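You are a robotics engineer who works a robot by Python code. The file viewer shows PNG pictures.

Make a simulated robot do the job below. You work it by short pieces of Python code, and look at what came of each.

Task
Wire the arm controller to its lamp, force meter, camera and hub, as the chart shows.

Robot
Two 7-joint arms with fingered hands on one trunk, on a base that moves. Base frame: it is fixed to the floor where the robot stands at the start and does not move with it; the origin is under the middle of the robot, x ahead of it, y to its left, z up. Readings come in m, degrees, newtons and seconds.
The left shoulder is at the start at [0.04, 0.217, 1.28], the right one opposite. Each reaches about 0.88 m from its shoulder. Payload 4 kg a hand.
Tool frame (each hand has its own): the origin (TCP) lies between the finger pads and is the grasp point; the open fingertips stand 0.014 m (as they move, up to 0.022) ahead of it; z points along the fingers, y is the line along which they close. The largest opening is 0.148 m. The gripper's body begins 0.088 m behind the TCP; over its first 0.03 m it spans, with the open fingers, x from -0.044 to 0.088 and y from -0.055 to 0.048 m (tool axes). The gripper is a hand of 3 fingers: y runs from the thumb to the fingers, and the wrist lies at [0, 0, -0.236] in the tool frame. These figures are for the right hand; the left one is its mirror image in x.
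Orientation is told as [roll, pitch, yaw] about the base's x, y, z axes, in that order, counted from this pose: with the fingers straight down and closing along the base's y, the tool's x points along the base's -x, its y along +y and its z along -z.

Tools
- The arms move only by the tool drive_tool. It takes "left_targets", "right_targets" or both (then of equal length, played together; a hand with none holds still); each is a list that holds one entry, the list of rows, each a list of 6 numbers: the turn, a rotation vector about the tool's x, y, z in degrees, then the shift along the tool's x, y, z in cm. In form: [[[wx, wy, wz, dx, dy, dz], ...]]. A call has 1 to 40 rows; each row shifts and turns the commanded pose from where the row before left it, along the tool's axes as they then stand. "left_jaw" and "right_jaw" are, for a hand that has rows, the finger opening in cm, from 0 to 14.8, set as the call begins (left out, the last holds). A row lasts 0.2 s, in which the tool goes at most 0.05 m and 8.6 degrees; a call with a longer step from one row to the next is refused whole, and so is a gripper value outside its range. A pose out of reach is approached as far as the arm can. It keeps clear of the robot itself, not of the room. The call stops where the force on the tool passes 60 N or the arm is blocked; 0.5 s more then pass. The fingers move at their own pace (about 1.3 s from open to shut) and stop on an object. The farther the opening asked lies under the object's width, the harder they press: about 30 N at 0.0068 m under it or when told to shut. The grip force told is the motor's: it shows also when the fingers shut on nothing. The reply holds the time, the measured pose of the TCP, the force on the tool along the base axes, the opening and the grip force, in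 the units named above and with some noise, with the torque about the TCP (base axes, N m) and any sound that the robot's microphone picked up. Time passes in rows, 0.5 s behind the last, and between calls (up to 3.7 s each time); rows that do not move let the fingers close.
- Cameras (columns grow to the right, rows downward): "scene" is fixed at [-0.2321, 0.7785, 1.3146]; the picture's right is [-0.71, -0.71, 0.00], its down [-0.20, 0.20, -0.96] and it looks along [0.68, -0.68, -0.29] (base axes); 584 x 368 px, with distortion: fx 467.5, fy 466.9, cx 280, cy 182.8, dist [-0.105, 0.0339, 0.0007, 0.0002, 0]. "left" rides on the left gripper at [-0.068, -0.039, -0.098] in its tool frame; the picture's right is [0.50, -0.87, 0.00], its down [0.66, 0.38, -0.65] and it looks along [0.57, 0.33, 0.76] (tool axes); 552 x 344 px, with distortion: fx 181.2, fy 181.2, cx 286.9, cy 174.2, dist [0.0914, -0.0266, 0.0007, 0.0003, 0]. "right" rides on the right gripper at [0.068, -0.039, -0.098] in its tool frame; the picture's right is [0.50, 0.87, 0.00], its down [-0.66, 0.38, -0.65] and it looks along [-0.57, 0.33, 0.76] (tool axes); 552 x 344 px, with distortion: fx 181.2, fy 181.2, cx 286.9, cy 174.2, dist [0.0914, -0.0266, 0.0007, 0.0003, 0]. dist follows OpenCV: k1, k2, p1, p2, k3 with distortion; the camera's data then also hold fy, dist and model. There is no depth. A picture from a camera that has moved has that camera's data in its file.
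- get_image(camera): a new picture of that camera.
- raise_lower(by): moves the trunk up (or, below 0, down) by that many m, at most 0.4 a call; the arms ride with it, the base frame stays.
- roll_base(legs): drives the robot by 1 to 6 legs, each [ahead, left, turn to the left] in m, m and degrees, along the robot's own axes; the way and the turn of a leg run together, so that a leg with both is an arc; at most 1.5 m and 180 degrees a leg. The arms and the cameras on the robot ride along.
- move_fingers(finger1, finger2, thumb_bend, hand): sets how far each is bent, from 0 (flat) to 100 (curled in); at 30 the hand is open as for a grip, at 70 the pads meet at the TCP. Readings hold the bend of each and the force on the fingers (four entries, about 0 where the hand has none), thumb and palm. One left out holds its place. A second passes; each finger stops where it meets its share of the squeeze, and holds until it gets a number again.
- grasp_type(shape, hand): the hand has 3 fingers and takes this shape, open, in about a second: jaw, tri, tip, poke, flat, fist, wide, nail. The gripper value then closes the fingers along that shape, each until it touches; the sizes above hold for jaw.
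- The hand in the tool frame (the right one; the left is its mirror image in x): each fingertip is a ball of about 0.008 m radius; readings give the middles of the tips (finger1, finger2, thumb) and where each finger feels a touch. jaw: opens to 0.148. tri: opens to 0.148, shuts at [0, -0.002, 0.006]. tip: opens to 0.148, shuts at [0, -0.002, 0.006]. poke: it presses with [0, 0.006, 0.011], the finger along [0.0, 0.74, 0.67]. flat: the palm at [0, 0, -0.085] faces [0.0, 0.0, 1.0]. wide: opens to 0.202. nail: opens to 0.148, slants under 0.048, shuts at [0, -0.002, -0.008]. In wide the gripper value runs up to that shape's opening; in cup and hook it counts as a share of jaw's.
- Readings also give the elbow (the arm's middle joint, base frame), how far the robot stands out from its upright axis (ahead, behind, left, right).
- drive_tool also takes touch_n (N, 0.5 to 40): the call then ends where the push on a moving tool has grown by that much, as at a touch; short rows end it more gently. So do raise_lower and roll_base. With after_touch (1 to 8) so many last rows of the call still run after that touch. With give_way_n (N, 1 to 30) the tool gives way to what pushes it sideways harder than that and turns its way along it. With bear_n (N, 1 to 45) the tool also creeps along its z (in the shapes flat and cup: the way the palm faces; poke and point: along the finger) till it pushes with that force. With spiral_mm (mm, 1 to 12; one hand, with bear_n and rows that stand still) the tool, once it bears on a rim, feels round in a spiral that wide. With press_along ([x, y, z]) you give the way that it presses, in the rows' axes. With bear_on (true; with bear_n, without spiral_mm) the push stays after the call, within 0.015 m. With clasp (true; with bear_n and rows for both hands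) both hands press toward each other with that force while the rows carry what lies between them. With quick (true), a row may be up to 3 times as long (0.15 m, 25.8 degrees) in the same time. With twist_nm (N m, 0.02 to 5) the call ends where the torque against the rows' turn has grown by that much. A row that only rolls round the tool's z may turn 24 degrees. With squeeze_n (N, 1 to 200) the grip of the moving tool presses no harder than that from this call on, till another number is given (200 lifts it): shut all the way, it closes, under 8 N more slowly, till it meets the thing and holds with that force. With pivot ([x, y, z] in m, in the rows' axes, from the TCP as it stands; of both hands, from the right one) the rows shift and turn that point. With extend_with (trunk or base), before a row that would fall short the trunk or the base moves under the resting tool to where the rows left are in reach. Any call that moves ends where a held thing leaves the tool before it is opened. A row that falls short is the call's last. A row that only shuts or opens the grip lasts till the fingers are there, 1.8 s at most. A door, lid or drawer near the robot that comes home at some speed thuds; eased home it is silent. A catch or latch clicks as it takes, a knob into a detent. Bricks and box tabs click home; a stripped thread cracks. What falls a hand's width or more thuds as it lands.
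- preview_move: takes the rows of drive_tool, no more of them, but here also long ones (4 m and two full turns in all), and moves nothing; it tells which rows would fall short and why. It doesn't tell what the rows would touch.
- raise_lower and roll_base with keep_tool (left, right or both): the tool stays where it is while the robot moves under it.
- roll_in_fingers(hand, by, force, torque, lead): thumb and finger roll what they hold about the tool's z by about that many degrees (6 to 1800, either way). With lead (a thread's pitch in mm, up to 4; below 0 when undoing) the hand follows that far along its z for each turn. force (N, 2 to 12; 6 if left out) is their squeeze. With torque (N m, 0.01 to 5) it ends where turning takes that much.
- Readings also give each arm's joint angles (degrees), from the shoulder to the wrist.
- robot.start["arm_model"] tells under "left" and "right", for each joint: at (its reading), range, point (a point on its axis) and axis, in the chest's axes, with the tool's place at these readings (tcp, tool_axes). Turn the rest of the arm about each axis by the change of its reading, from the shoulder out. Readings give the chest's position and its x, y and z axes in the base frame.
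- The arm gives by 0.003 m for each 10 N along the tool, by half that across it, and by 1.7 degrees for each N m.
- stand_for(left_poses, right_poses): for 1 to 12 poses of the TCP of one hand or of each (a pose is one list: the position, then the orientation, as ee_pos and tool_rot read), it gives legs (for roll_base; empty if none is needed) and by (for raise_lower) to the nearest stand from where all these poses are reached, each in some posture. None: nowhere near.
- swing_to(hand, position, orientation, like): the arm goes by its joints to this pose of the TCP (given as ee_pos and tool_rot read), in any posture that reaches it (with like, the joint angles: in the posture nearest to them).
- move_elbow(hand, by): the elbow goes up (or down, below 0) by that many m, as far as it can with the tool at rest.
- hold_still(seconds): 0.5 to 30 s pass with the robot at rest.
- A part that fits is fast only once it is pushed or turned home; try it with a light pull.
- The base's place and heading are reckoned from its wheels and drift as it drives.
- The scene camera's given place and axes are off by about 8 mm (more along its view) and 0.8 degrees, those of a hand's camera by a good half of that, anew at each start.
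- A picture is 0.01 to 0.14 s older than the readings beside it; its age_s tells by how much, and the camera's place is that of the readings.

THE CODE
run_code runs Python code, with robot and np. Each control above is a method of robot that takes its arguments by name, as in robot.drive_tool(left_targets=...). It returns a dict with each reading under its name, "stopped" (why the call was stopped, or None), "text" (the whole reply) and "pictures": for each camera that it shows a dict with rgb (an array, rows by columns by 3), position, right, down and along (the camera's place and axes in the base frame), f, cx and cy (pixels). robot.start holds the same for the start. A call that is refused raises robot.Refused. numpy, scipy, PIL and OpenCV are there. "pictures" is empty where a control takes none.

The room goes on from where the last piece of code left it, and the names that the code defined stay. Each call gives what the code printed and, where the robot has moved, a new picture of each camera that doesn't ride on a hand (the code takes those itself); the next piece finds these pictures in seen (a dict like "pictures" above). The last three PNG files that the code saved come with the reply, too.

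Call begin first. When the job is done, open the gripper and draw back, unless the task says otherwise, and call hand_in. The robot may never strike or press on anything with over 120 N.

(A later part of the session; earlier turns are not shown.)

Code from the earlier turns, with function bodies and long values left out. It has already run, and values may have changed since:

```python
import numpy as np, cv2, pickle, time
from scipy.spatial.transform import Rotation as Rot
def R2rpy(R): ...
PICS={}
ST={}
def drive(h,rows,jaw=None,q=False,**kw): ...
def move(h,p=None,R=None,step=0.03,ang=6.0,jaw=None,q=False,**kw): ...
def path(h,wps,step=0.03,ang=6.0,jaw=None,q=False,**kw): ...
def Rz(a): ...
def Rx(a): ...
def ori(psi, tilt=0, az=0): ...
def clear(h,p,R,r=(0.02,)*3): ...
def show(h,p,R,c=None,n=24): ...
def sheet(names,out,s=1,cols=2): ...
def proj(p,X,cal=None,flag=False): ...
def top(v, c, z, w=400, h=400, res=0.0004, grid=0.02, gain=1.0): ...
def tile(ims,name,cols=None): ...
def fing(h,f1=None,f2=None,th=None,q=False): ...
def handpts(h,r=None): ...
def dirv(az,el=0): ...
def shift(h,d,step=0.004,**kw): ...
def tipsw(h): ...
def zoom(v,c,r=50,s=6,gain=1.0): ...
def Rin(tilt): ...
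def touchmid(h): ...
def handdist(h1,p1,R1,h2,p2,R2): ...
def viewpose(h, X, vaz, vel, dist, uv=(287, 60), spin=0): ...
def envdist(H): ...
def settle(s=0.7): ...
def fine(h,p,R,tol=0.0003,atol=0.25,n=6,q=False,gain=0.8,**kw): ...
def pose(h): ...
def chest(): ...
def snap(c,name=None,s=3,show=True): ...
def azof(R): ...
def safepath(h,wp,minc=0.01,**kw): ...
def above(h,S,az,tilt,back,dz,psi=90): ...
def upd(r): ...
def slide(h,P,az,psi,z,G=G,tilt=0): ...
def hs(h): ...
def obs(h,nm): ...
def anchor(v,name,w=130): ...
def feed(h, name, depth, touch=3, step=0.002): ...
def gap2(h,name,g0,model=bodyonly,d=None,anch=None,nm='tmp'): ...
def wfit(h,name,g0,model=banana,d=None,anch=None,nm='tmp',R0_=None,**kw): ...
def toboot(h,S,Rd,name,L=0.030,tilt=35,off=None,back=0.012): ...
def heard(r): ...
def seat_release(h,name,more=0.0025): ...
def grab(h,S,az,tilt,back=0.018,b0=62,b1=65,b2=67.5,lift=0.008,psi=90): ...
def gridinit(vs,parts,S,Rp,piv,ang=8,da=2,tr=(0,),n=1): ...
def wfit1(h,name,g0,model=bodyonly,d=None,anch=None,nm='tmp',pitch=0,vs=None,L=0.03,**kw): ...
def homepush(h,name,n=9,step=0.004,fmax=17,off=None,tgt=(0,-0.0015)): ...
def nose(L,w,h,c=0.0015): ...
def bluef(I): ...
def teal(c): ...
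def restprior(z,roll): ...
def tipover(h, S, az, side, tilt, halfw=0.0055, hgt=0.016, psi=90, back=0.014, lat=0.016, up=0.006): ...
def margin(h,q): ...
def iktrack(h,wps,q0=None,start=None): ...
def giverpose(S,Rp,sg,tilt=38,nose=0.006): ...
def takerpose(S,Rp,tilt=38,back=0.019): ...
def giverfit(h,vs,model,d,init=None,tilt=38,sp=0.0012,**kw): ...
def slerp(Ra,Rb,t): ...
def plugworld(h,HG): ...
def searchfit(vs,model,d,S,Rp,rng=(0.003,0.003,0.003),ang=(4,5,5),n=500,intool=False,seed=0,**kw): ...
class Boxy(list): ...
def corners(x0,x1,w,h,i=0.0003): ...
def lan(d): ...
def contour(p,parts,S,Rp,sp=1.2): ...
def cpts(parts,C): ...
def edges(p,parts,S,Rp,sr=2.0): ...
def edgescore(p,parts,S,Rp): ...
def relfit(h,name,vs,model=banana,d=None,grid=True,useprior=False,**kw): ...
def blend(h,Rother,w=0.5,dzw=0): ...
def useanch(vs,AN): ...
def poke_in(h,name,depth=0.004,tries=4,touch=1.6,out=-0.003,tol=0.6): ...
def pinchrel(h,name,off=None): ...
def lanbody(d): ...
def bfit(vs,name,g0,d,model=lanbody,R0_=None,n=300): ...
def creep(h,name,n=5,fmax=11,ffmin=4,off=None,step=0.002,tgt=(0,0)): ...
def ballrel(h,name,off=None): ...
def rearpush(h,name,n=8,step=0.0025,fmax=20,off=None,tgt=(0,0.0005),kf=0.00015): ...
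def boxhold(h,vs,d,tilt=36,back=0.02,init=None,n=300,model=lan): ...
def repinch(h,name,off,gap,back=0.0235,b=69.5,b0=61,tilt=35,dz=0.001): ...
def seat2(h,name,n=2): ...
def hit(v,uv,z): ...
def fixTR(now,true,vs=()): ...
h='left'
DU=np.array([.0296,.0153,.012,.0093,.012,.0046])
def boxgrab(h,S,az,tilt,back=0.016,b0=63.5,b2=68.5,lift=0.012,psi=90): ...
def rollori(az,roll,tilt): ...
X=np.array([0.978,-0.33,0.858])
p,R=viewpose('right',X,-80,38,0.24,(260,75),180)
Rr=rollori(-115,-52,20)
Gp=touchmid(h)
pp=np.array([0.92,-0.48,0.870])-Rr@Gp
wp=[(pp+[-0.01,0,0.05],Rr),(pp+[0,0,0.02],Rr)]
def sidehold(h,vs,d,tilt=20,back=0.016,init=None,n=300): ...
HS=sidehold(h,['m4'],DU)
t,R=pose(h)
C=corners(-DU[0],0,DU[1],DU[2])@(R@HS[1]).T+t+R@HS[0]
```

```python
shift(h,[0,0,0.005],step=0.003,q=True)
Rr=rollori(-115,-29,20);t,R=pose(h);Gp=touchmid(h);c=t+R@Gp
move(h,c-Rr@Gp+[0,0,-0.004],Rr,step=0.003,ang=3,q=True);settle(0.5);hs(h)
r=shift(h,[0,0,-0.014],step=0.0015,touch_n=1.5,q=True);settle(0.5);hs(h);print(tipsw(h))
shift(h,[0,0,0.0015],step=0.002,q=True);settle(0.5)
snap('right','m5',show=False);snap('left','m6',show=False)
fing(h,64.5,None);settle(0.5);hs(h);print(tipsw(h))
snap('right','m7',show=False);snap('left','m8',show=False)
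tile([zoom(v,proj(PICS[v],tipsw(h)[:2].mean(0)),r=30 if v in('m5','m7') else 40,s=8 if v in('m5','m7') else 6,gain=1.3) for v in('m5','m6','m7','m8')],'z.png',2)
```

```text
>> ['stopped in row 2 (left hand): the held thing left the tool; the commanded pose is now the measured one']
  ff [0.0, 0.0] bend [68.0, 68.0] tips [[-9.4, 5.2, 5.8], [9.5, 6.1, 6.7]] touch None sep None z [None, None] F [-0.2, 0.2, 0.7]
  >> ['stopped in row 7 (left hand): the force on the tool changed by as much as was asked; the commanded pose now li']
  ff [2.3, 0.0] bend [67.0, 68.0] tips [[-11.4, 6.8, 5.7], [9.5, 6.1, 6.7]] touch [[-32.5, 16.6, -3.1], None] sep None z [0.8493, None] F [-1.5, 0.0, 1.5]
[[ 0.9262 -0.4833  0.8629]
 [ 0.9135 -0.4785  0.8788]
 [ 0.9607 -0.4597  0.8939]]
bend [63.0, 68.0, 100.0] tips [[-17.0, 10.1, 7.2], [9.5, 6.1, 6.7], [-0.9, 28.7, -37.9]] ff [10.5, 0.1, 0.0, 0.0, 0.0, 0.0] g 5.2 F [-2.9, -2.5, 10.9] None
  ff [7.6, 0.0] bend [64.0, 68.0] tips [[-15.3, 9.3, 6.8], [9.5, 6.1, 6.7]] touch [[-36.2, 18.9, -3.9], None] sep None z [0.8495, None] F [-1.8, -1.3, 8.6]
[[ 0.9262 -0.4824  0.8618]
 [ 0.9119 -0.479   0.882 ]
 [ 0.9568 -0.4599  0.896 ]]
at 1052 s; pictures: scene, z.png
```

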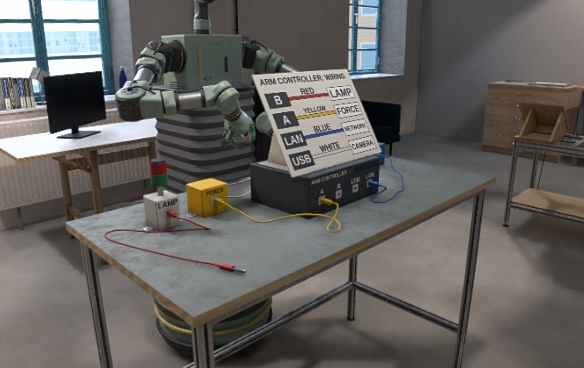

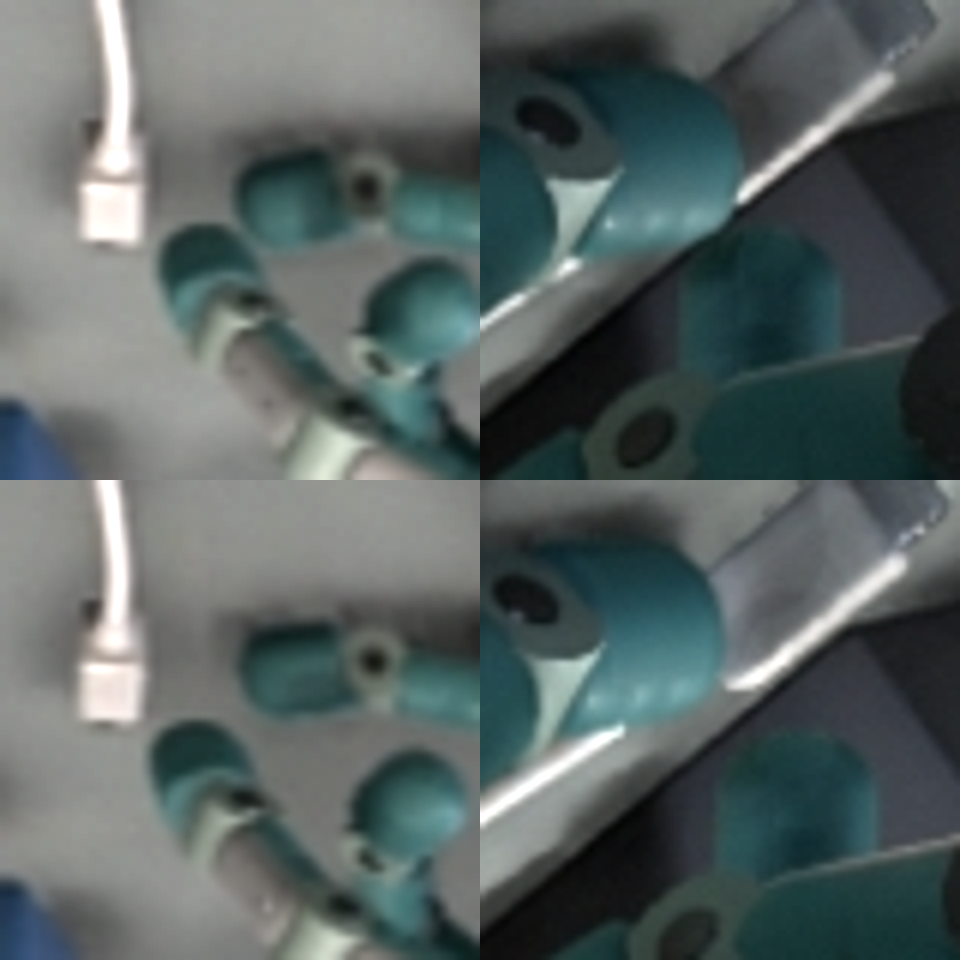

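```python
shift(h,[0,0,0.02],step=0.005,q=True)
fing(h,61,61,q=True)
safepath(h,[((0.92,-0.47,0.915),rollori(-110,-20,15)),((0.88,-0.44,0.925),rollori(-110,0,10))],minc=0.005);settle(0.5)
snap(h,'n0',show=False);snap('right','n1',show=False)
sheet(['n0','n1'],'s.png',1.5)
tile([top(v,(0.90,-0.47),0.858,400,400,0.0003,gain=1.0) for v in('n0','n1')],'t.png')
```

```text
hand ('table', 0.017) arm ('rib', 0.069) other arm 0.094 ik err 0.0 q [  84.   19. -104.   96.  108. -100.    2.]
left t 1056.5 pos [ 0.9085 -0.4351  0.9264] rpy [-10.1, -0.2, -19.2] F [0.4, 0.4, 0.1] T [0.03, 0.02, 0.0] open 0.0365 g 0.1 | stopped: None
at 1057 s; pictures: scene, s.png, t.png
```

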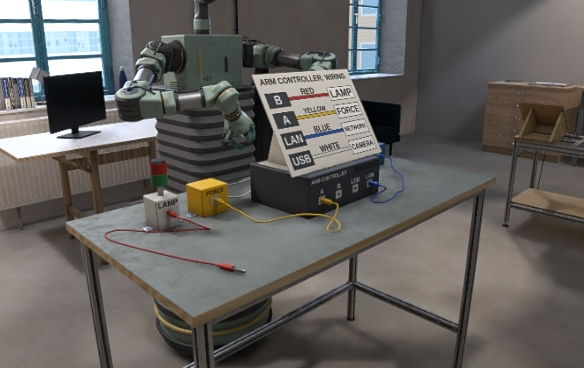

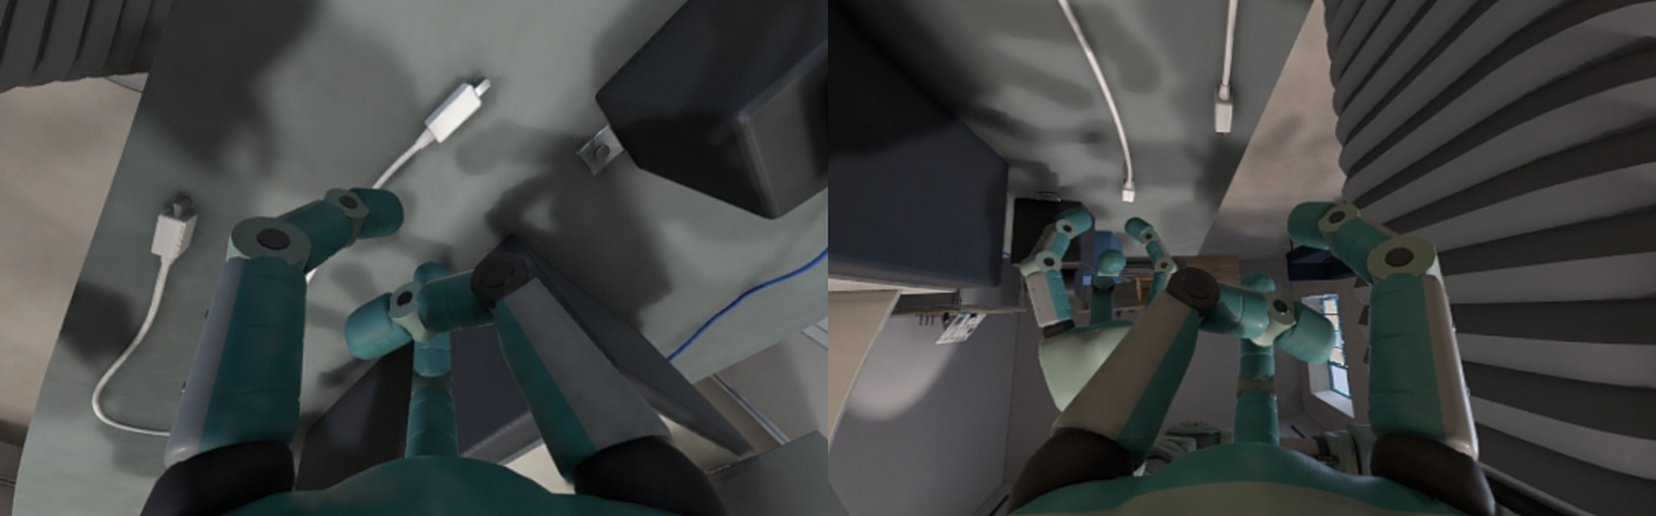

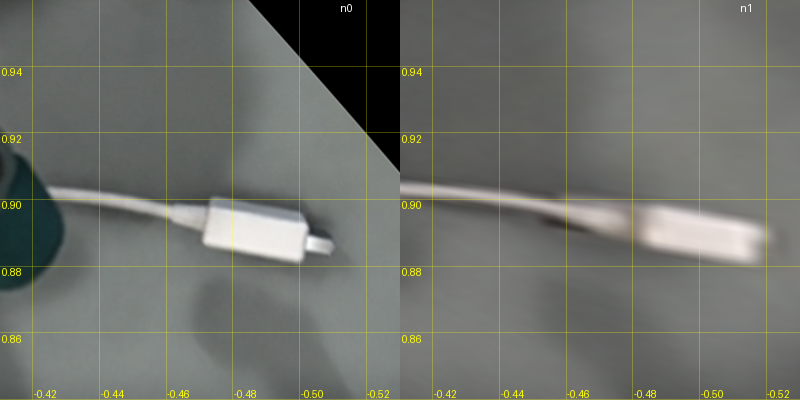

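```python
Wi,Ri,_=searchfit(['n0'],lan,DU,np.array([0.888,-0.501,0.8577]),Rz(-100)@Rx(90),rng=(0.003,0.003,0.0003),ang=(1,4,1),n=200,prior=restprior(0.8577,1))
azi=azof(Ri);print(Wi,azi)
def pressroll(h,S,az,side,haz,trav=0.028,f=2.5,start=0.0,obsv=None):
    n=dirv(az+90)*side;R=ori(90,0,haz)
    if abs(ST[h+'_bend'][0]-70)>0.8: fing(h,70,70,q=True)
    Gt=np.array(ST[h+'_fingertips'][:2]).mean(0)
    P=np.array([S[0],S[1],0.8653+0.009])-dirv(az)*0.0148+n*start;p=P-R@Gt
    safepath(h,[(p+[0,0,0.03],R),(p+[0,0,0.008],R)],minc=0.005);fine(h,p+[0,0,0.006],R,tol=0.0009,atol=1,n=3)
    shift(h,[0,0,-0.011],step=0.001,touch_n=1.5,q=True);settle(0.5);hs(h);print(tipsw(h)[:2],P)
    t,R=pose(h);d=R.T@n*trav/40*100
    r=drive(h,[[0,0,0,float(d[0]),float(d[1]),0.0]]*40,q=True,bear_n=f);print(r['stopped']);hs(h);print(tipsw(h)[:2])
print(clear(h,np.array([0.89,-0.486,0.88]),ori(90,0,azi-90)))
pressroll(h,Wi,azi,+1,azi-90)
snap(h,'n2',show=False);snap('right','n3',show=False)
shift(h,[0,0,0.025],step=0.005,q=True);settle(0.5)
snap(h,'n4',show=False);snap('right','n5',show=False)
tile([zoom(v,proj(PICS[v],Wi+[0.012,0.015,0]),r=40 if v in('n2','n4') else 20,s=6 if v in('n2','n4') else 12,gain=1.2) for v in('n2','n3','n4','n5')],'z.png',2)
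```

```text
S [ 888.7 -501.1  857.5] dir [-0.1853 -0.9827 -0.0017] d [29.6 15.3 12.   9.3 12.   4.6] n [134] med px 0.11 sd [0.14 0.14 0.45 0.45 0.32 0.56] shift [[-0.0, -0.0]]
[ 0.8887 -0.5011  0.8575] -100.67934347230975
('cam', np.float64(-0.0226))
hand ('cam', -0.019) arm ('chart', 0.065) other arm 0.106 ik err 0.0 q [ 70.  31. -90.  99. 102. -99. -91.]
every row is in reach
left fingertips at the last pose, as now bent (base frame): [[0.919, -0.489, 0.883], [0.922, -0.475, 0.883], [0.944, -0.487, 0.927]]
Traceback (most recent call last):
  File "code182", line 14, in <module>
    pressroll(h,Wi,azi,+1,azi-90)
    ~~~~~~~~~^^^^^^^^^^^^^^^^^^^^
  File "code182", line 9, in pressroll
    safepath(h,[(p+[0,0,0.03],R),(p+[0,0,0.008],R)],minc=0.005);fine(h,p+[0,0,0.006],R,tol=0.0009,atol=1,n=3)
    ~~~~~~~~^^^^^^^^^^^^^^^^^^^^^^^^^^^^^^^^^^^^^^^^^^^^^^^^^^^
  File "code55", line 10, in safepath
    if c<minc or 'every row' not in r['text']: print(r['text']);raise Exception('unsafe path')
                                                                ^^^^^^^^^^^^^^^^^^^^^^^^^^^^^^
Exception: unsafe path
at 1058 s; pictures: scene, fit.png
```

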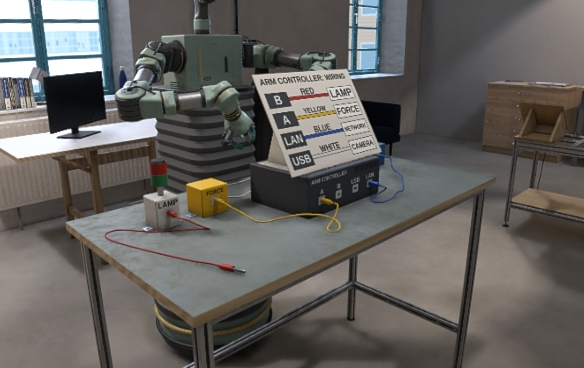

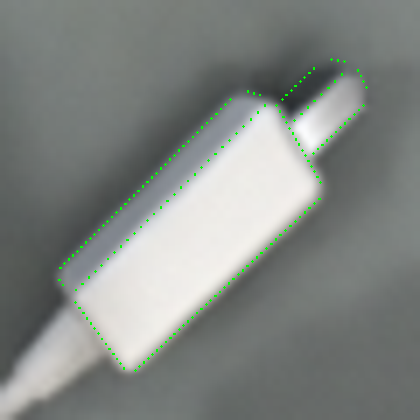

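```python
pressroll(h,Wi,azi,+1,azi+90)
snap(h,'n2',show=False);snap('right','n3',show=False)
shift(h,[0,0,0.025],step=0.005,q=True);settle(0.5)
snap(h,'n4',show=False);snap('right','n5',show=False)
tile([zoom(v,proj(PICS[v],Wi+[0.012,0.015,0]),r=40 if v in('n2','n4') else 20,s=6 if v in('n2','n4') else 12,gain=1.2) for v in('n2','n3','n4','n5')],'z.png',2)
```

```text
hand ('cam', 0.023) arm ('rib', 0.061) other arm 0.106 ik err 0.0 q [  84.   30. -111.  100.  103.  -80.   87.]
left t 1062.0 pos [ 0.9222 -0.4822  0.8886] rpy [0.2, -0.3, 79.7] F [-0.9, 0.2, 0.3] T [-0.02, 0.01, -0.01] open 0.0363 g 0.1 | stopped: None
fine [np.float64(2.2), np.float64(0.6)] err mm [-0.43  0.28  0.22] deg 0.3
  >> ['stopped in row 8 (left hand): the force on the tool changed by as much as was asked; the commanded pose now li']
  ff [0.0, 0.1] bend [70.0, 70.0] tips [[-7.0, 3.4, 6.1], [6.8, 3.6, 5.9]] touch None sep None z [None, None] F [-0.6, -0.2, -0.6]
[[ 0.892  -0.478   0.8741]
 [ 0.8893 -0.4915  0.8743]] [ 0.8914 -0.4865  0.8743]
None
  ff [0.0, 0.0] bend [70.0, 70.0] tips [[-7.0, 3.4, 6.1], [6.8, 3.6, 5.9]] touch None sep None z [None, None] F [-0.1, 0.6, 0.6]
[[ 0.9216 -0.4838  0.8603]
 [ 0.9188 -0.4973  0.8606]]
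at 1077 s; pictures: scene, z.png
```

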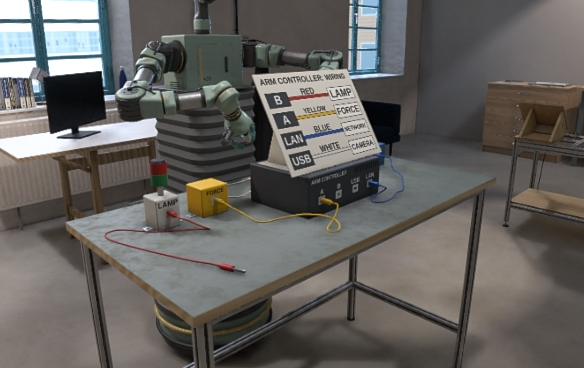

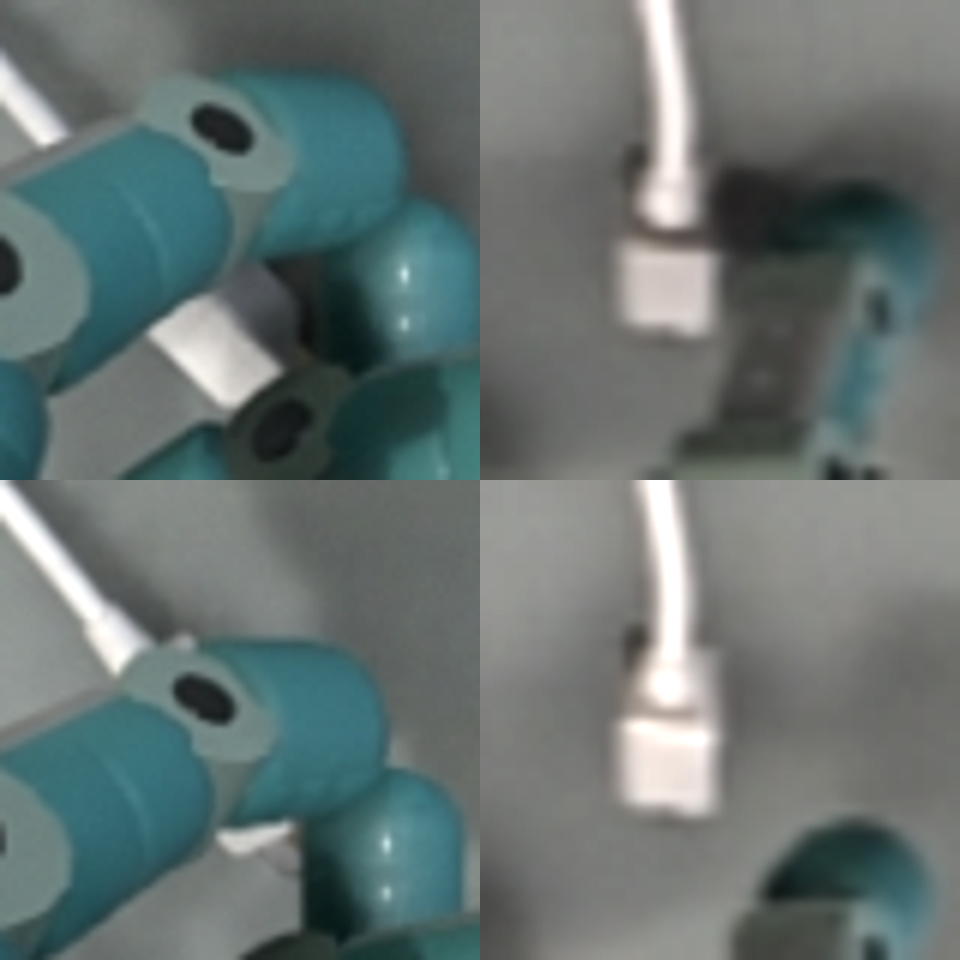

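```python
X=Wi+[0.008,0.015,0]
p,R=viewpose('right',X,-105,25,0.30,(260,75),180);print(p,clear('right',p,R),handdist('right',p,R,'left',*pose('left')))
safepath('right',[(p,R)],minc=0.015);settle(0.5)
n=dirv(azi+90);R=ori(90,0,azi+90);Gt=np.array(ST[h+'_fingertips'][:2]).mean(0)
P=np.array([Wi[0],Wi[1],0.8743])-dirv(azi)*0.0148-n*0.001;p=P-R@Gt
move(h,p+[0,0,0.008],R,q=True);fine(h,p+[0,0,0.004],R,tol=0.0009,atol=1,n=3)
ims=[]
def rec(k):
    snap('right','tmp',show=False);ims.append(zoom('tmp',proj(PICS['tmp'],X),r=18,s=8,gain=1.1))
    tw=tipsw(h)[:2].mean(0);print(k,'u %.1f z %.1f'%((tw-Wi)@n*1000,(tw[2]-0.85)*1000),'F',np.round([np.array(ST[h+'_mean force'])@n,ST[h+'_mean force'][2]],1),ST[h+'_finger forces'][:2])
shift(h,[0,0,-0.009],step=0.001,touch_n=3,q=True);settle(0.5);rec(0)
for k in range(1,10):
    Fz=ST[h+'_mean force'][2];dz=np.clip((Fz-3.0)*0.0006,-0.002,0.002)
    shift(h,n*0.0025+[0,0,dz],step=0.001,q=True);settle(0.5);rec(k)
tile(ims,'z.png',5)
```

```text
[ 0.9447 -0.3564  0.9906] ('ctrl', np.float64(0.1107)) 0.034761312735080124
hand ('table', 0.112) arm ('chart', 0.105) other arm 0.035 ik err 0.0 q [ 50.  40. -65. 117.  95. -58. -64.]
right t 1078.6 pos [ 0.9717 -0.3503  0.9928] rpy [35.8, -42.2, -143.1] F [-0.3, -0.1, -0.3] T [0.0, 0.0, -0.01] open 0.0373 g 0.1 | stopped: None
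fine [np.float64(5.5), np.float64(1.7), np.float64(0.9)] err mm [0.21 0.87 0.07] deg 0.3
  >> ['stopped in row 7 (left hand): the force on the tool changed by as much as was asked; the commanded pose now li']
0 u -1.8 z 25.5 F [0.1 1. ] [0.0, 0.0]
1 u -0.3 z 24.0 F [-1.   3.3] [2.2, 2.2]
  >> ['stopped in row 3 (left hand): the held thing left the tool; the commanded pose is now the measured one']
2 u 1.0 z 25.8 F [0.  1.5] [1.0, 0.1]
3 u 2.5 z 25.0 F [-0.3  1.2] [0.0, 0.0]
4 u 4.9 z 25.1 F [-0.9  3.6] [2.9, 0.1]
5 u 6.7 z 24.6 F [-0.4  3.2] [4.0, 1.5]
6 u 11.2 z 25.2 F [-0.6  6.6] [0.1, 4.9]
  >> ['stopped in row 4 (left hand): the held thing left the tool; the commanded pose is now the measured one']
7 u 12.7 z 24.6 F [ 0.2 -0. ] [0.0, 0.0]
8 u 13.4 z 21.5 F [0.5 0. ] [0.1, 0.0]
9 u 15.7 z 20.6 F [0.2 0. ] [0.0, 0.0]
at 1101 s; pictures: scene, z.png
```

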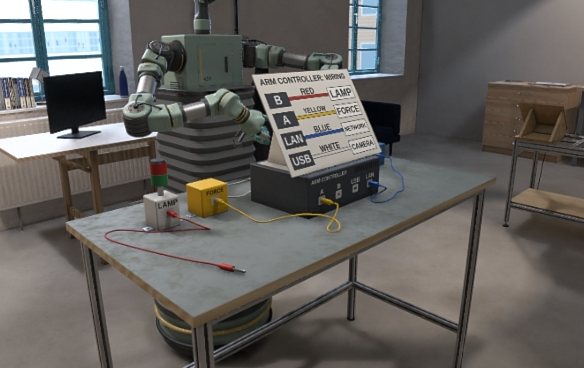

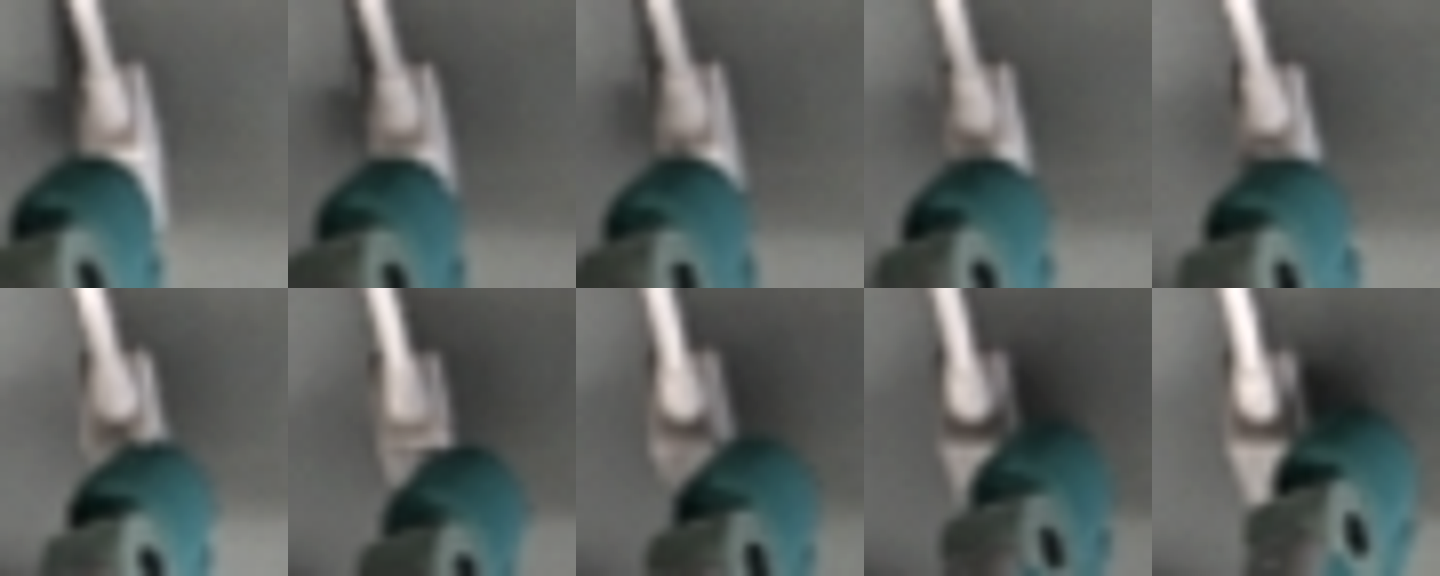

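```python
shift(h,[0,0,0.025],step=0.005,q=True);fing(h,63.5,63.5,q=True)
R=ori(90,15,azi);Gt=np.array([0,0.0065,0.006]);P=np.array([Wi[0],Wi[1],0.863])-dirv(azi)*0.015;p=P-R@Gt
safepath(h,[(p+[0,0,0.04],slerp(pose(h)[1],R,0.5)),(p+[0,0,0.03],R)],minc=0.005);settle(0.5)
snap(h,'n6',show=False)
Wi,Ri,_=searchfit(['n6'],lan,DU,Wi,Ri,rng=(0.003,0.003,0.0003),ang=(1,4,1),n=200,prior=restprior(0.8577,1));azi=azof(Ri);print(Wi,azi)
n=dirv(azi+90);X=Wi+[0.008,0.015,0]
R=ori(90,15,azi);P=np.array([Wi[0],Wi[1],0.863])-dirv(azi)*0.015;p=P-R@Gt
move(h,p+[0,0,0.006],R,step=0.006,q=True);fine(h,p,R,tol=0.0008,atol=1,n=5)
ims=[]
def rec(k):
    snap('right','tmp',show=False);ims.append(zoom('tmp',proj(PICS['tmp'],X),r=22,s=6,gain=1.1))
    tw=tipsw(h)[:2];print(k,'u',((tw-Wi)@n*1000).round(1),'z',((tw[:,2]-0.85)*1000).round(1),'F',np.round([np.array(ST[h+'_ft_force'])@n,ST[h+'_ft_force'][2]],1),ST[h+'_finger forces'][:2],ST[h+'_bend'][:2])
rec('down');fing(h,68,68,q=True);rec('pinch');hs(h)
tile(ims,'z.png')
```

```text
hand ('cam', 0.026) arm ('chart', 0.058) other arm 0.034 ik err 0.0002 q [  84.   22. -110.   99.  106. -100.   12.]
left t 1107.6 pos [ 0.9198 -0.4848  0.9013] rpy [-14.9, -0.1, -10.0] F [0.7, -0.1, -0.1] T [0.0, 0.01, 0.02] open 0.0354 g 0.0 | stopped: None
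S [ 889.2 -501.4  857.6] dir [-0.1738 -0.9848  0.001 ] d [29.6 15.3 12.   9.3 12.   4.6] n [74] med px 0.12 sd [0.24 0.17 0.49 0.77 0.71 0.56] shift [[0.0, -0.0]]
[ 0.8892 -0.5014  0.8576] -100.01004545367901
fine [np.float64(6.3), np.float64(1.3), np.float64(1.1), np.float64(0.4)] err mm [-0.09  0.35  0.2 ] deg 0.53
down u [ 17.5 -18.2] z [12.9 12.5] F [-0.3 -0.3] [0.0, 0.1] [63.0, 63.0]
pinch u [ 11.2 -11.6] z [14.  13.7] F [-1.1  0.3] [7.6, 7.7] [68.0, 67.0]
  ff [7.6, 7.7] bend [68.0, 67.0] tips [[-11.5, 3.9, 5.8], [11.3, 4.8, 5.9]] touch [[-6.5, 5.3, 6.0], [5.8, 4.7, 6.3]] sep 12.3 z [0.8634, 0.8633] F [-1.1, 0.0, 0.3]
at 1116 s; pictures: scene, fit.png, z.png
```

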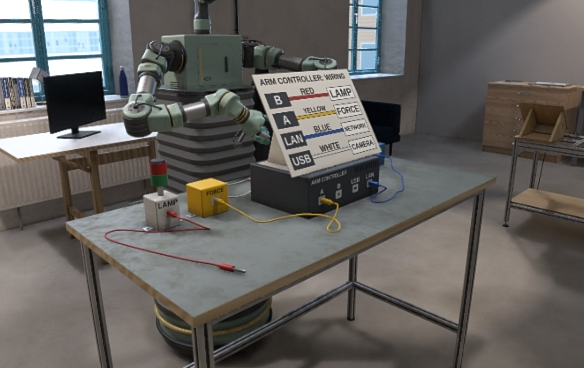

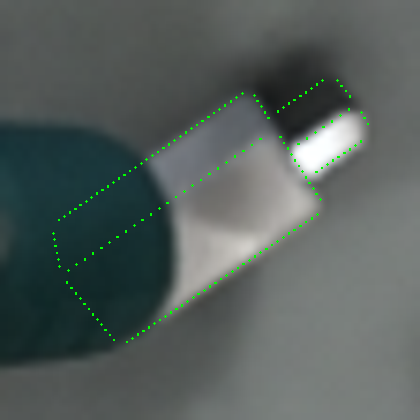

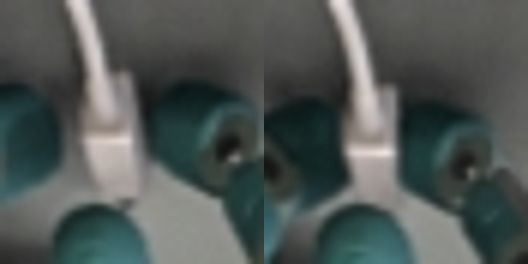

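```python
def turnabout(h,c,axis,deg,dz=0,**kw):
    t,R=pose(h);Q=Rot.from_rotvec(np.array(axis)*np.radians(deg)).as_matrix();wps=[]
    for f in(0.25,0.5,0.75,1):
        Qf=Rot.from_rotvec(np.array(axis)*np.radians(deg*f)).as_matrix();wps.append((c+Qf@(t-c)+[0,0,dz*min(1,2*f)],Qf@R))
    return path(h,wps,step=0.002,ang=3,q=True,**kw)
ax=dirv(azi);piv=np.array([Wi[0],Wi[1],0.85])-ax*0.015+n*0.006
ims=[];rec('pinch')
turnabout(h,piv,ax,-24,dz=0.0015);settle(0.5);rec('lean')
fing(h,65.5,None,q=True);rec('free')
turnabout(h,tipsw(h)[1],ax,12);settle(0.5);rec('back')
fing(h,59,None,q=True);rec('open')
for k in range(5):
    z=tipsw(h)[1,2]-0.85
    shift(h,n*0.003+[0,0,np.clip((0.0215-z)*0.7,-0.001,0.0015)],step=0.001,q=True);settle(0.5);rec(k)
tile(ims,'z.png',5)
```

```text
pinch u [ 11.2 -11.6] z [14.  13.7] F [-1.1  0.3] [7.6, 7.7] [68.0, 67.0]
lean u [14.9 -5.5] z [10.3 18.2] F [0.5 0.6] [7.7, 7.7] [67.0, 68.0]
free u [13.6 -8.5] z [ 9.6 19.8] F [-0.7 -0.5] [3.0, 3.0] [67.0, 67.0]
back u [18.2 -7.2] z [17.  20.2] F [-0.1 -0.1] [3.3, 3.3] [68.0, 67.0]
open u [32.7 -2.5] z [11.3 20.1] F [0.8 1.1] [0.0, 0.1] [58.0, 69.0]
0 u [32.4 -1. ] z [12.5 21.1] F [0.7 0.1] [0.0, 0.0] [59.0, 68.0]
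1 u [35.3  1.9] z [13.  21.6] F [-0.3  0.4] [0.1, 0.0] [59.0, 68.0]
2 u [39.6  6.2] z [12.7 21.3] F [ 0.  -0.1] [0.0, 0.3] [59.0, 68.0]
3 u [41.1  7.5] z [12.7 22.3] F [0.1 0.7] [0.0, 0.1] [59.0, 68.0]
4 u [44.4 11.2] z [11.6 21.1] F [-0.7 -0.7] [0.1, 0.0] [59.0, 68.0]
at 1131 s; pictures: scene, z.png
```

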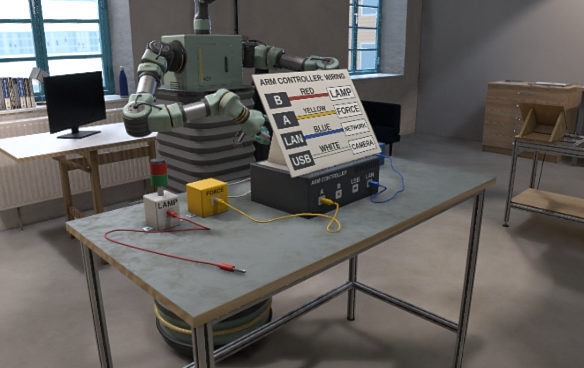

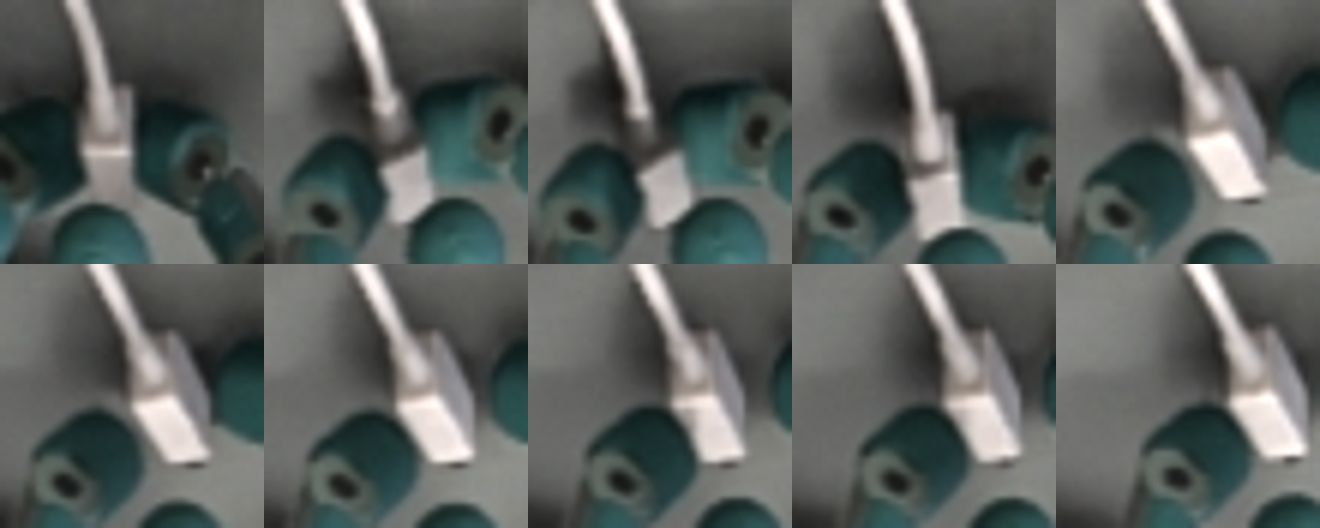

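```python
shift(h,[0,0,0.022],step=0.005,q=True);fing(h,63.5,63.5,q=True)
R=ori(90,15,azi);p=np.array([0.895,-0.465,0.915]);move(h,p,R,q=True);settle(0.5);snap(h,'n7',show=False)
tile([top('n7',(0.91,-0.49),0.858,400,400,0.0003,gain=1.0)],'t.png')
Wi,Ri,_=searchfit(['n7'],lan,DU,Wi+n*0.022,Rz(-90)@Rx(90),rng=(0.004,0.003,0.006),ang=(1,12,1),n=600,prior=restprior(0.8577,1));azi=azof(Ri);print(Wi,azi)
```

```text
S [ 916.9 -503.7  857.7] dir [ 0.07   -0.9975 -0.0014] d [29.6 15.3 12.   9.3 12.   4.6] n [129] med px 0.1 sd [0.15 0.15 0.46 0.48 0.35 0.55] shift [[-0.0, -0.0]]
[ 0.9169 -0.5037  0.8577] -85.988313497056
at 1135 s; pictures: scene, t.png, fit.png
```

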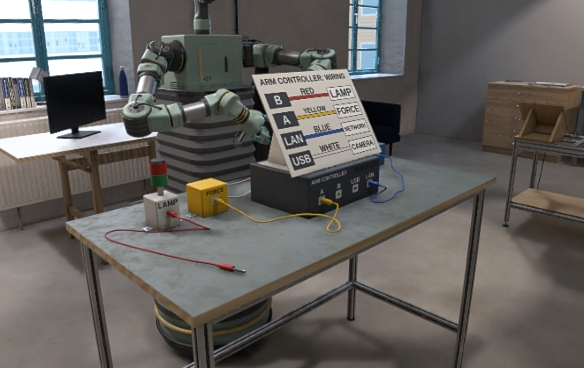

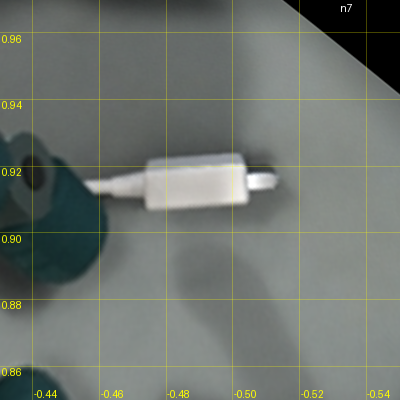

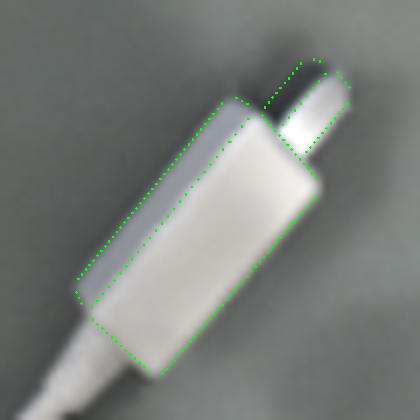

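```python
def leanover(h,S,az,side,lean=28,dz=0.002,tilt=15,zc=0.8625):
    global n,X,ims,Wi
    Wi=S;n=dirv(az+90)*side;ax=dirv(az);X=S+n*0.008-ax*0.015;lead=0 if (side>0)==(h=='left') else 1
    R=ori(90,tilt,az);Gt=np.array([0,0.0065,0.006]);P=np.array([S[0],S[1],zc])-ax*0.015;p=P-R@Gt
    if abs(ST[h+'_bend'][0]-63.5)>0.8 or abs(ST[h+'_bend'][1]-63.5)>0.8: fing(h,63.5,63.5,q=True)
    safepath(h,[(p+[0,0,0.025],R),(p+[0,0,0.006],R)],minc=0.002,step=0.01);fine(h,p,R,tol=0.0008,atol=1,n=5)
    ims=[];fing(h,68,68,q=True);rec('pinch')
    piv=np.array([S[0],S[1],0.85])-ax*0.015+n*0.006
    turnabout(h,piv,ax,-lean*side,dz=dz);settle(0.5);rec('lean')
    fing(h,*((62,None) if lead==0 else (None,62)),q=True);rec('free')
    for k in range(5):
        z=tipsw(h)[1-lead,2]-0.85
        shift(h,n*0.003+[0,0,np.clip((0.022-z)*0.7,-0.0005,0.0015)],step=0.001,q=True);settle(0.5);rec(k)
    shift(h,[0,0,0.02],step=0.005,q=True);settle(0.5);rec('up')
    tile(ims,'z.png',5)
leanover(h,Wi,azi,+1)
```

```text
hand ('table', 0.009) arm ('chart', 0.077) other arm 0.02 ik err 0.0001 q [  83.   22. -114.   99.  107.  -97.   26.]
left t 1137.1 pos [ 0.9478 -0.4883  0.8774] rpy [-15.2, 0.0, 4.6] F [0.3, -0.4, 0.7] T [0.0, 0.01, -0.01] open 0.0367 g 0.1 | stopped: None
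fine [np.float64(7.6), np.float64(3.3), np.float64(1.9), np.float64(2.7), np.float64(1.8)] err mm [ 0.17 -0.46  1.3 ] deg 0.6
pinch u [ 11.3 -11.7] z [13.3 14.1] F [-0.  -0.5] [7.4, 7.3] [67.0, 67.0]
lean u [17.1 -2.9] z [10.2 21.7] F [-0.5  0. ] [7.9, 7.9] [67.0, 67.0]
free u [19.1 -4.4] z [ 6.8 20.9] F [-0.6  0. ] [0.6, 1.0] [64.0, 67.0]
  >> ['stopped in row 2 (left hand): the held thing left the tool; the commanded pose is now the measured one']
0 u [18.7 -5.2] z [ 7.2 22. ] F [-0.2  1.1] [0.3, 0.6] [64.0, 67.0]
1 u [26.2  2.5] z [ 7.8 23.3] F [-0.2  2.7] [3.2, 0.1] [63.0, 69.0]
2 u [29.   4.2] z [ 8.4 22.5] F [-0.1  3.7] [2.9, 0.5] [61.0, 68.0]
3 u [29.5  4.3] z [ 6.5 22.1] F [-2.3  4.7] [4.4, 0.1] [62.0, 68.0]
4 u [36.6 13.7] z [ 6.9 22.2] F [1.  0.7] [0.8, 0.2] [62.0, 70.0]
up u [34.8  9.3] z [24.  39.1] F [ 0.4 -0.5] [0.0, 0.0] [62.0, 68.0]
at 1161 s; pictures: scene, z.png
```

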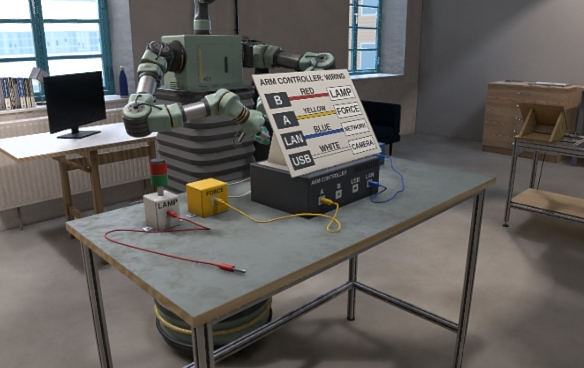

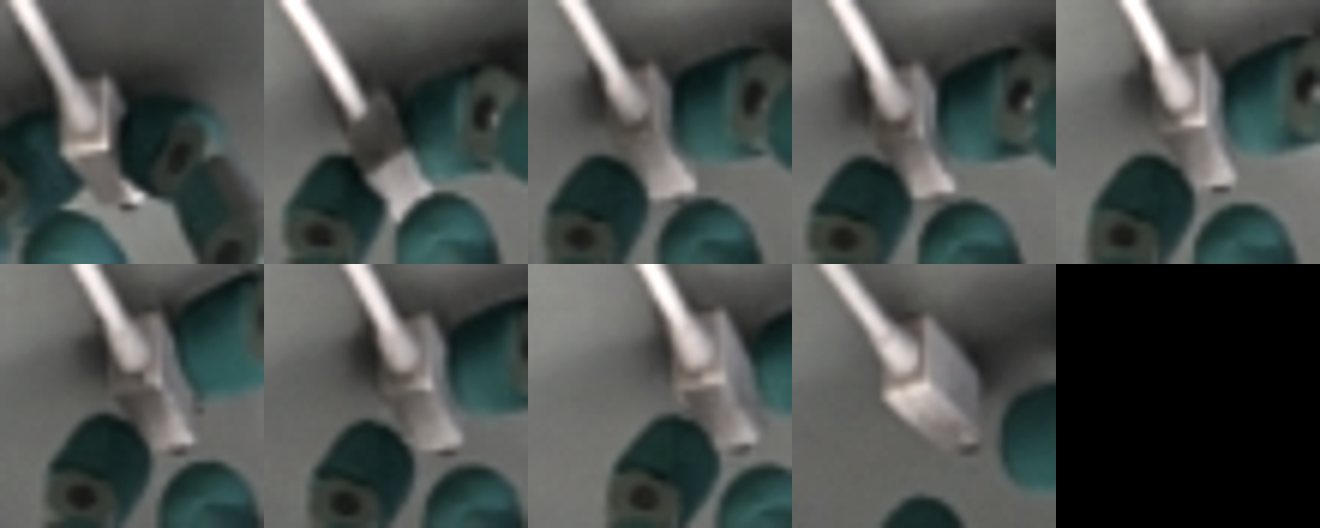

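```python
fing(h,63.5,63.5,q=True)
safepath('right',[((0.95,-0.15,1.05),ori(90,10,-180))],minc=0.015)
R=ori(90,15,-86);move(h,np.array([0.905,-0.47,0.92]),R,q=True);settle(0.5);snap(h,'n8',show=False)
Wi,Ri,_=searchfit(['n8'],lan,DU,Wi+n*0.017,Rz(-80)@Rx(90),rng=(0.004,0.003,0.008),ang=(1,12,1),n=600,prior=restprior(0.8577,1));azi=azof(Ri);print(Wi,azi)
safepath(h,[((0.91,-0.52,1.06),ori(90,20,-140)),((0.72,-0.60,1.07),ori(90,35,-180))],minc=0.015);settle(0.5);snap(h,'n9',show=False)
print(ST[h+'_joint angles'])
tile([top(v,(0.66,-0.60),0.853,500,500,0.0006,gain=1.2) for v in('n9','g2','x0')],'t.png')
sheet(['n9'],'s.png',1.5,1)
```

```text
hand ('table', 0.126) arm ('rib', 0.133) other arm 0.054 ik err 0.0 q [  87.   49.  -85.  129.  116. -111.  -65.]
right t 1165.4 pos [ 0.9761 -0.1448  1.0506] rpy [-10.0, -0.4, -89.8] F [0.4, -0.6, -0.6] T [0.01, -0.01, -0.03] open 0.0374 g 0.2 | stopped: None
S [ 931.8 -499.1  857.7] dir [ 0.2744 -0.9616 -0.0007] d [29.6 15.3 12.   9.3 12.   4.6] n [120] med px 0.07 sd [0.15 0.14 0.46 0.5  0.35 0.55] shift [[0.0, 0.0]]
[ 0.9318 -0.4991  0.8577] -74.07300415563661
hand ('cam', 0.056) arm ('rib', 0.083) other arm 0.161 ik err 0.0 q [ 82.  45. -81.  99.  82. -88. -97.]
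left t 1173.3 pos [ 0.7489 -0.5967  1.0694] rpy [-35.1, -0.1, -89.4] F [-0.1, 0.0, 0.5] T [0.04, -0.04, 0.0] open 0.0357 g 0.2 | stopped: None
[83.3, 45.8, -81.6, 100.7, 82.5, -89.1, -95.3]
at 1174 s; pictures: scene, fit.png, t.png, s.png
```

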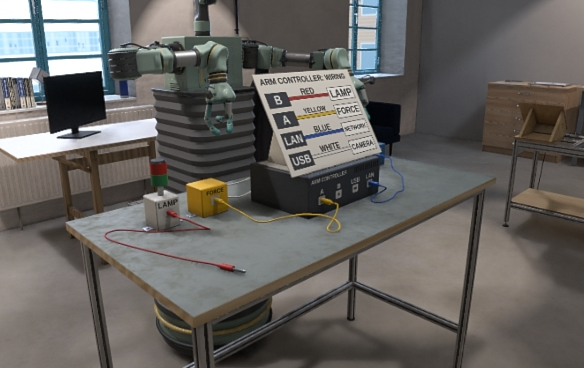

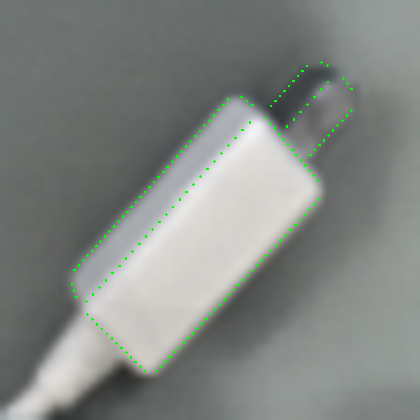

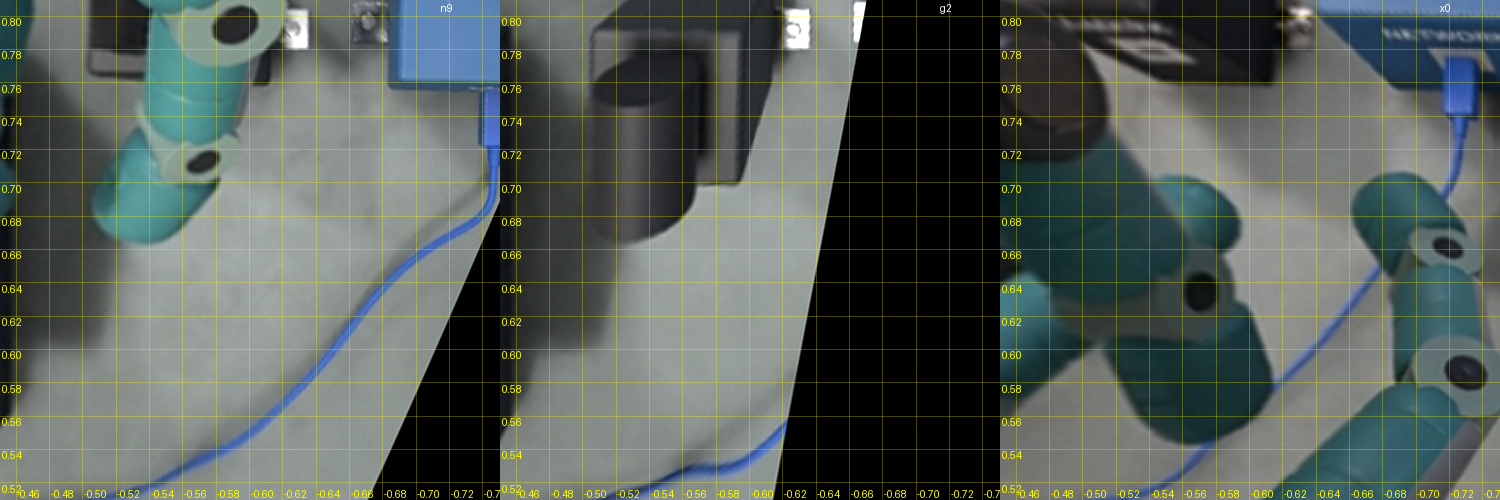

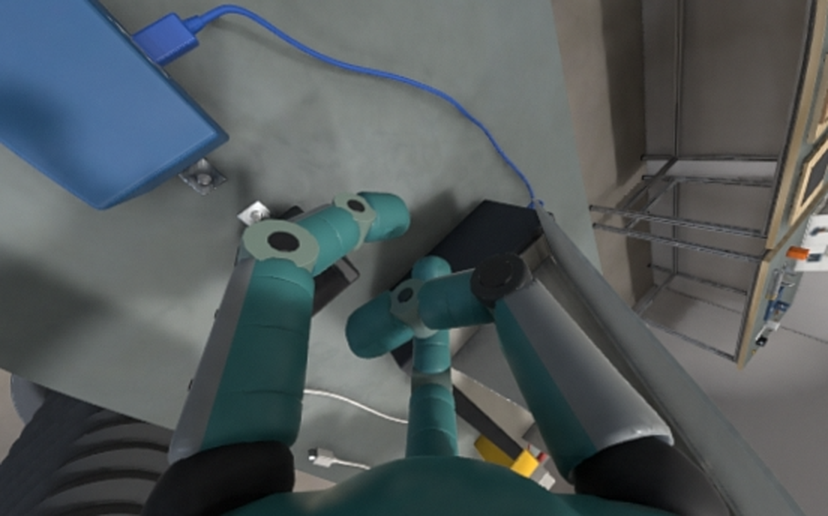

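```python
p,R=above(h,Wi,azi,25,0.015,0.03)
safepath(h,[((0.91,-0.52,1.06),ori(90,20,-140)),((0.925,-0.49,0.95),R),(p,R)],minc=0.012)
boxgrab(h,Wi,azi,25,back=0.015)
snap(h,'o0',show=False)
HS=sidehold(h,['o0'],DU,tilt=25,back=0.015)
def setpose(HS,S,az,roll=90):
    Rw=Rz(az)@Rx(roll);R=Rw@HS[1].T;return np.array(S,float)-R@HS[0],R
pT,RT=setpose(HS,(0.628,-0.595,0.8577),-150)
print(pT,R2rpy(RT),clear(h,pT+[0,0,0.003],RT));show(h,pT,RT)
print(envdist(np.c_[handpts(h)[7:,:3]@RT.T+pT+[0,0,0.02],handpts(h)[7:,3]]))
```

```text
hand ('table', 0.031) arm ('chart', 0.067) other arm 0.145 ik err 0.0 q [  89.   13. -120.   94.  122. -102.   40.]
left t 1179.6 pos [ 0.9585 -0.4847  0.899 ] rpy [-24.9, 0.0, 16.2] F [0.7, -0.3, -0.4] T [-0.03, -0.04, 0.01] open 0.0357 g 0.0 | stopped: None
  >> ['stopped in row 10 (left hand): the force on the tool changed by as much as was asked; the commanded pose now l']
down err [-1.3 -0.5 -0.6] tips z [0.8584 0.8587] F [-0.01, -0.33, 1.69] ff [0.1, 1.1, 0.0]
tips z [0.8618 0.8606] off [-0.8  1.6  1.7]
  ff [7.7, 7.7] bend [68.0, 67.0] tips [[-11.3, 6.6, 6.1], [12.4, 5.3, 7.3]] touch [[-5.1, 6.2, 6.6], [6.9, 5.1, 7.2]] sep 12.1 z [0.862, 0.8619] F [0.7, 0.0, 0.0]
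  ff [7.7, 7.7] bend [67.0, 67.0] tips [[-11.3, 6.6, 6.1], [11.8, 6.1, 7.0]] touch [[-4.7, 6.0, 5.9], [6.6, 6.2, 7.4]] sep 11.4 z [0.8751, 0.8736] F [0.5, 0.2, -0.3]
S [ 1.4 -5.9 15. ] dir [ 0.0219 -0.9054  0.424 ] d [29.6 15.3 12.   9.3 12.   4.6] n [105] med px 0.15 sd [0.31 0.23 0.49 1.1  0.91 1.43] shift [[0.0, 0.0]]
pinch [-14.4   2.4  -0.1] vs nominal [-1.4 -1.3 -0.1]
[ 0.6386 -0.5899  0.8688] [-25.1241  -1.423  -58.7472] ('table', np.float64(0.0037))
left [ 0.6386 -0.5899  0.8688] 19
    26 [  80.   10. -121.   35. -111.   61.   52.] [ 0.97 -0.61  1.2 ]
    23 [  81.   10. -124.   35. -108.   60.   52.] [ 0.97 -0.61  1.2 ]
    33 [ 69.  12. -76.  35.  70. -78. -96.] [ 0.98 -0.62  1.15]
    33 [ 70.  12. -82.  35.  74. -76. -95.] [ 0.98 -0.62  1.16]
('chart', 0.02)
at 1189 s; pictures: scene, fit.png
```

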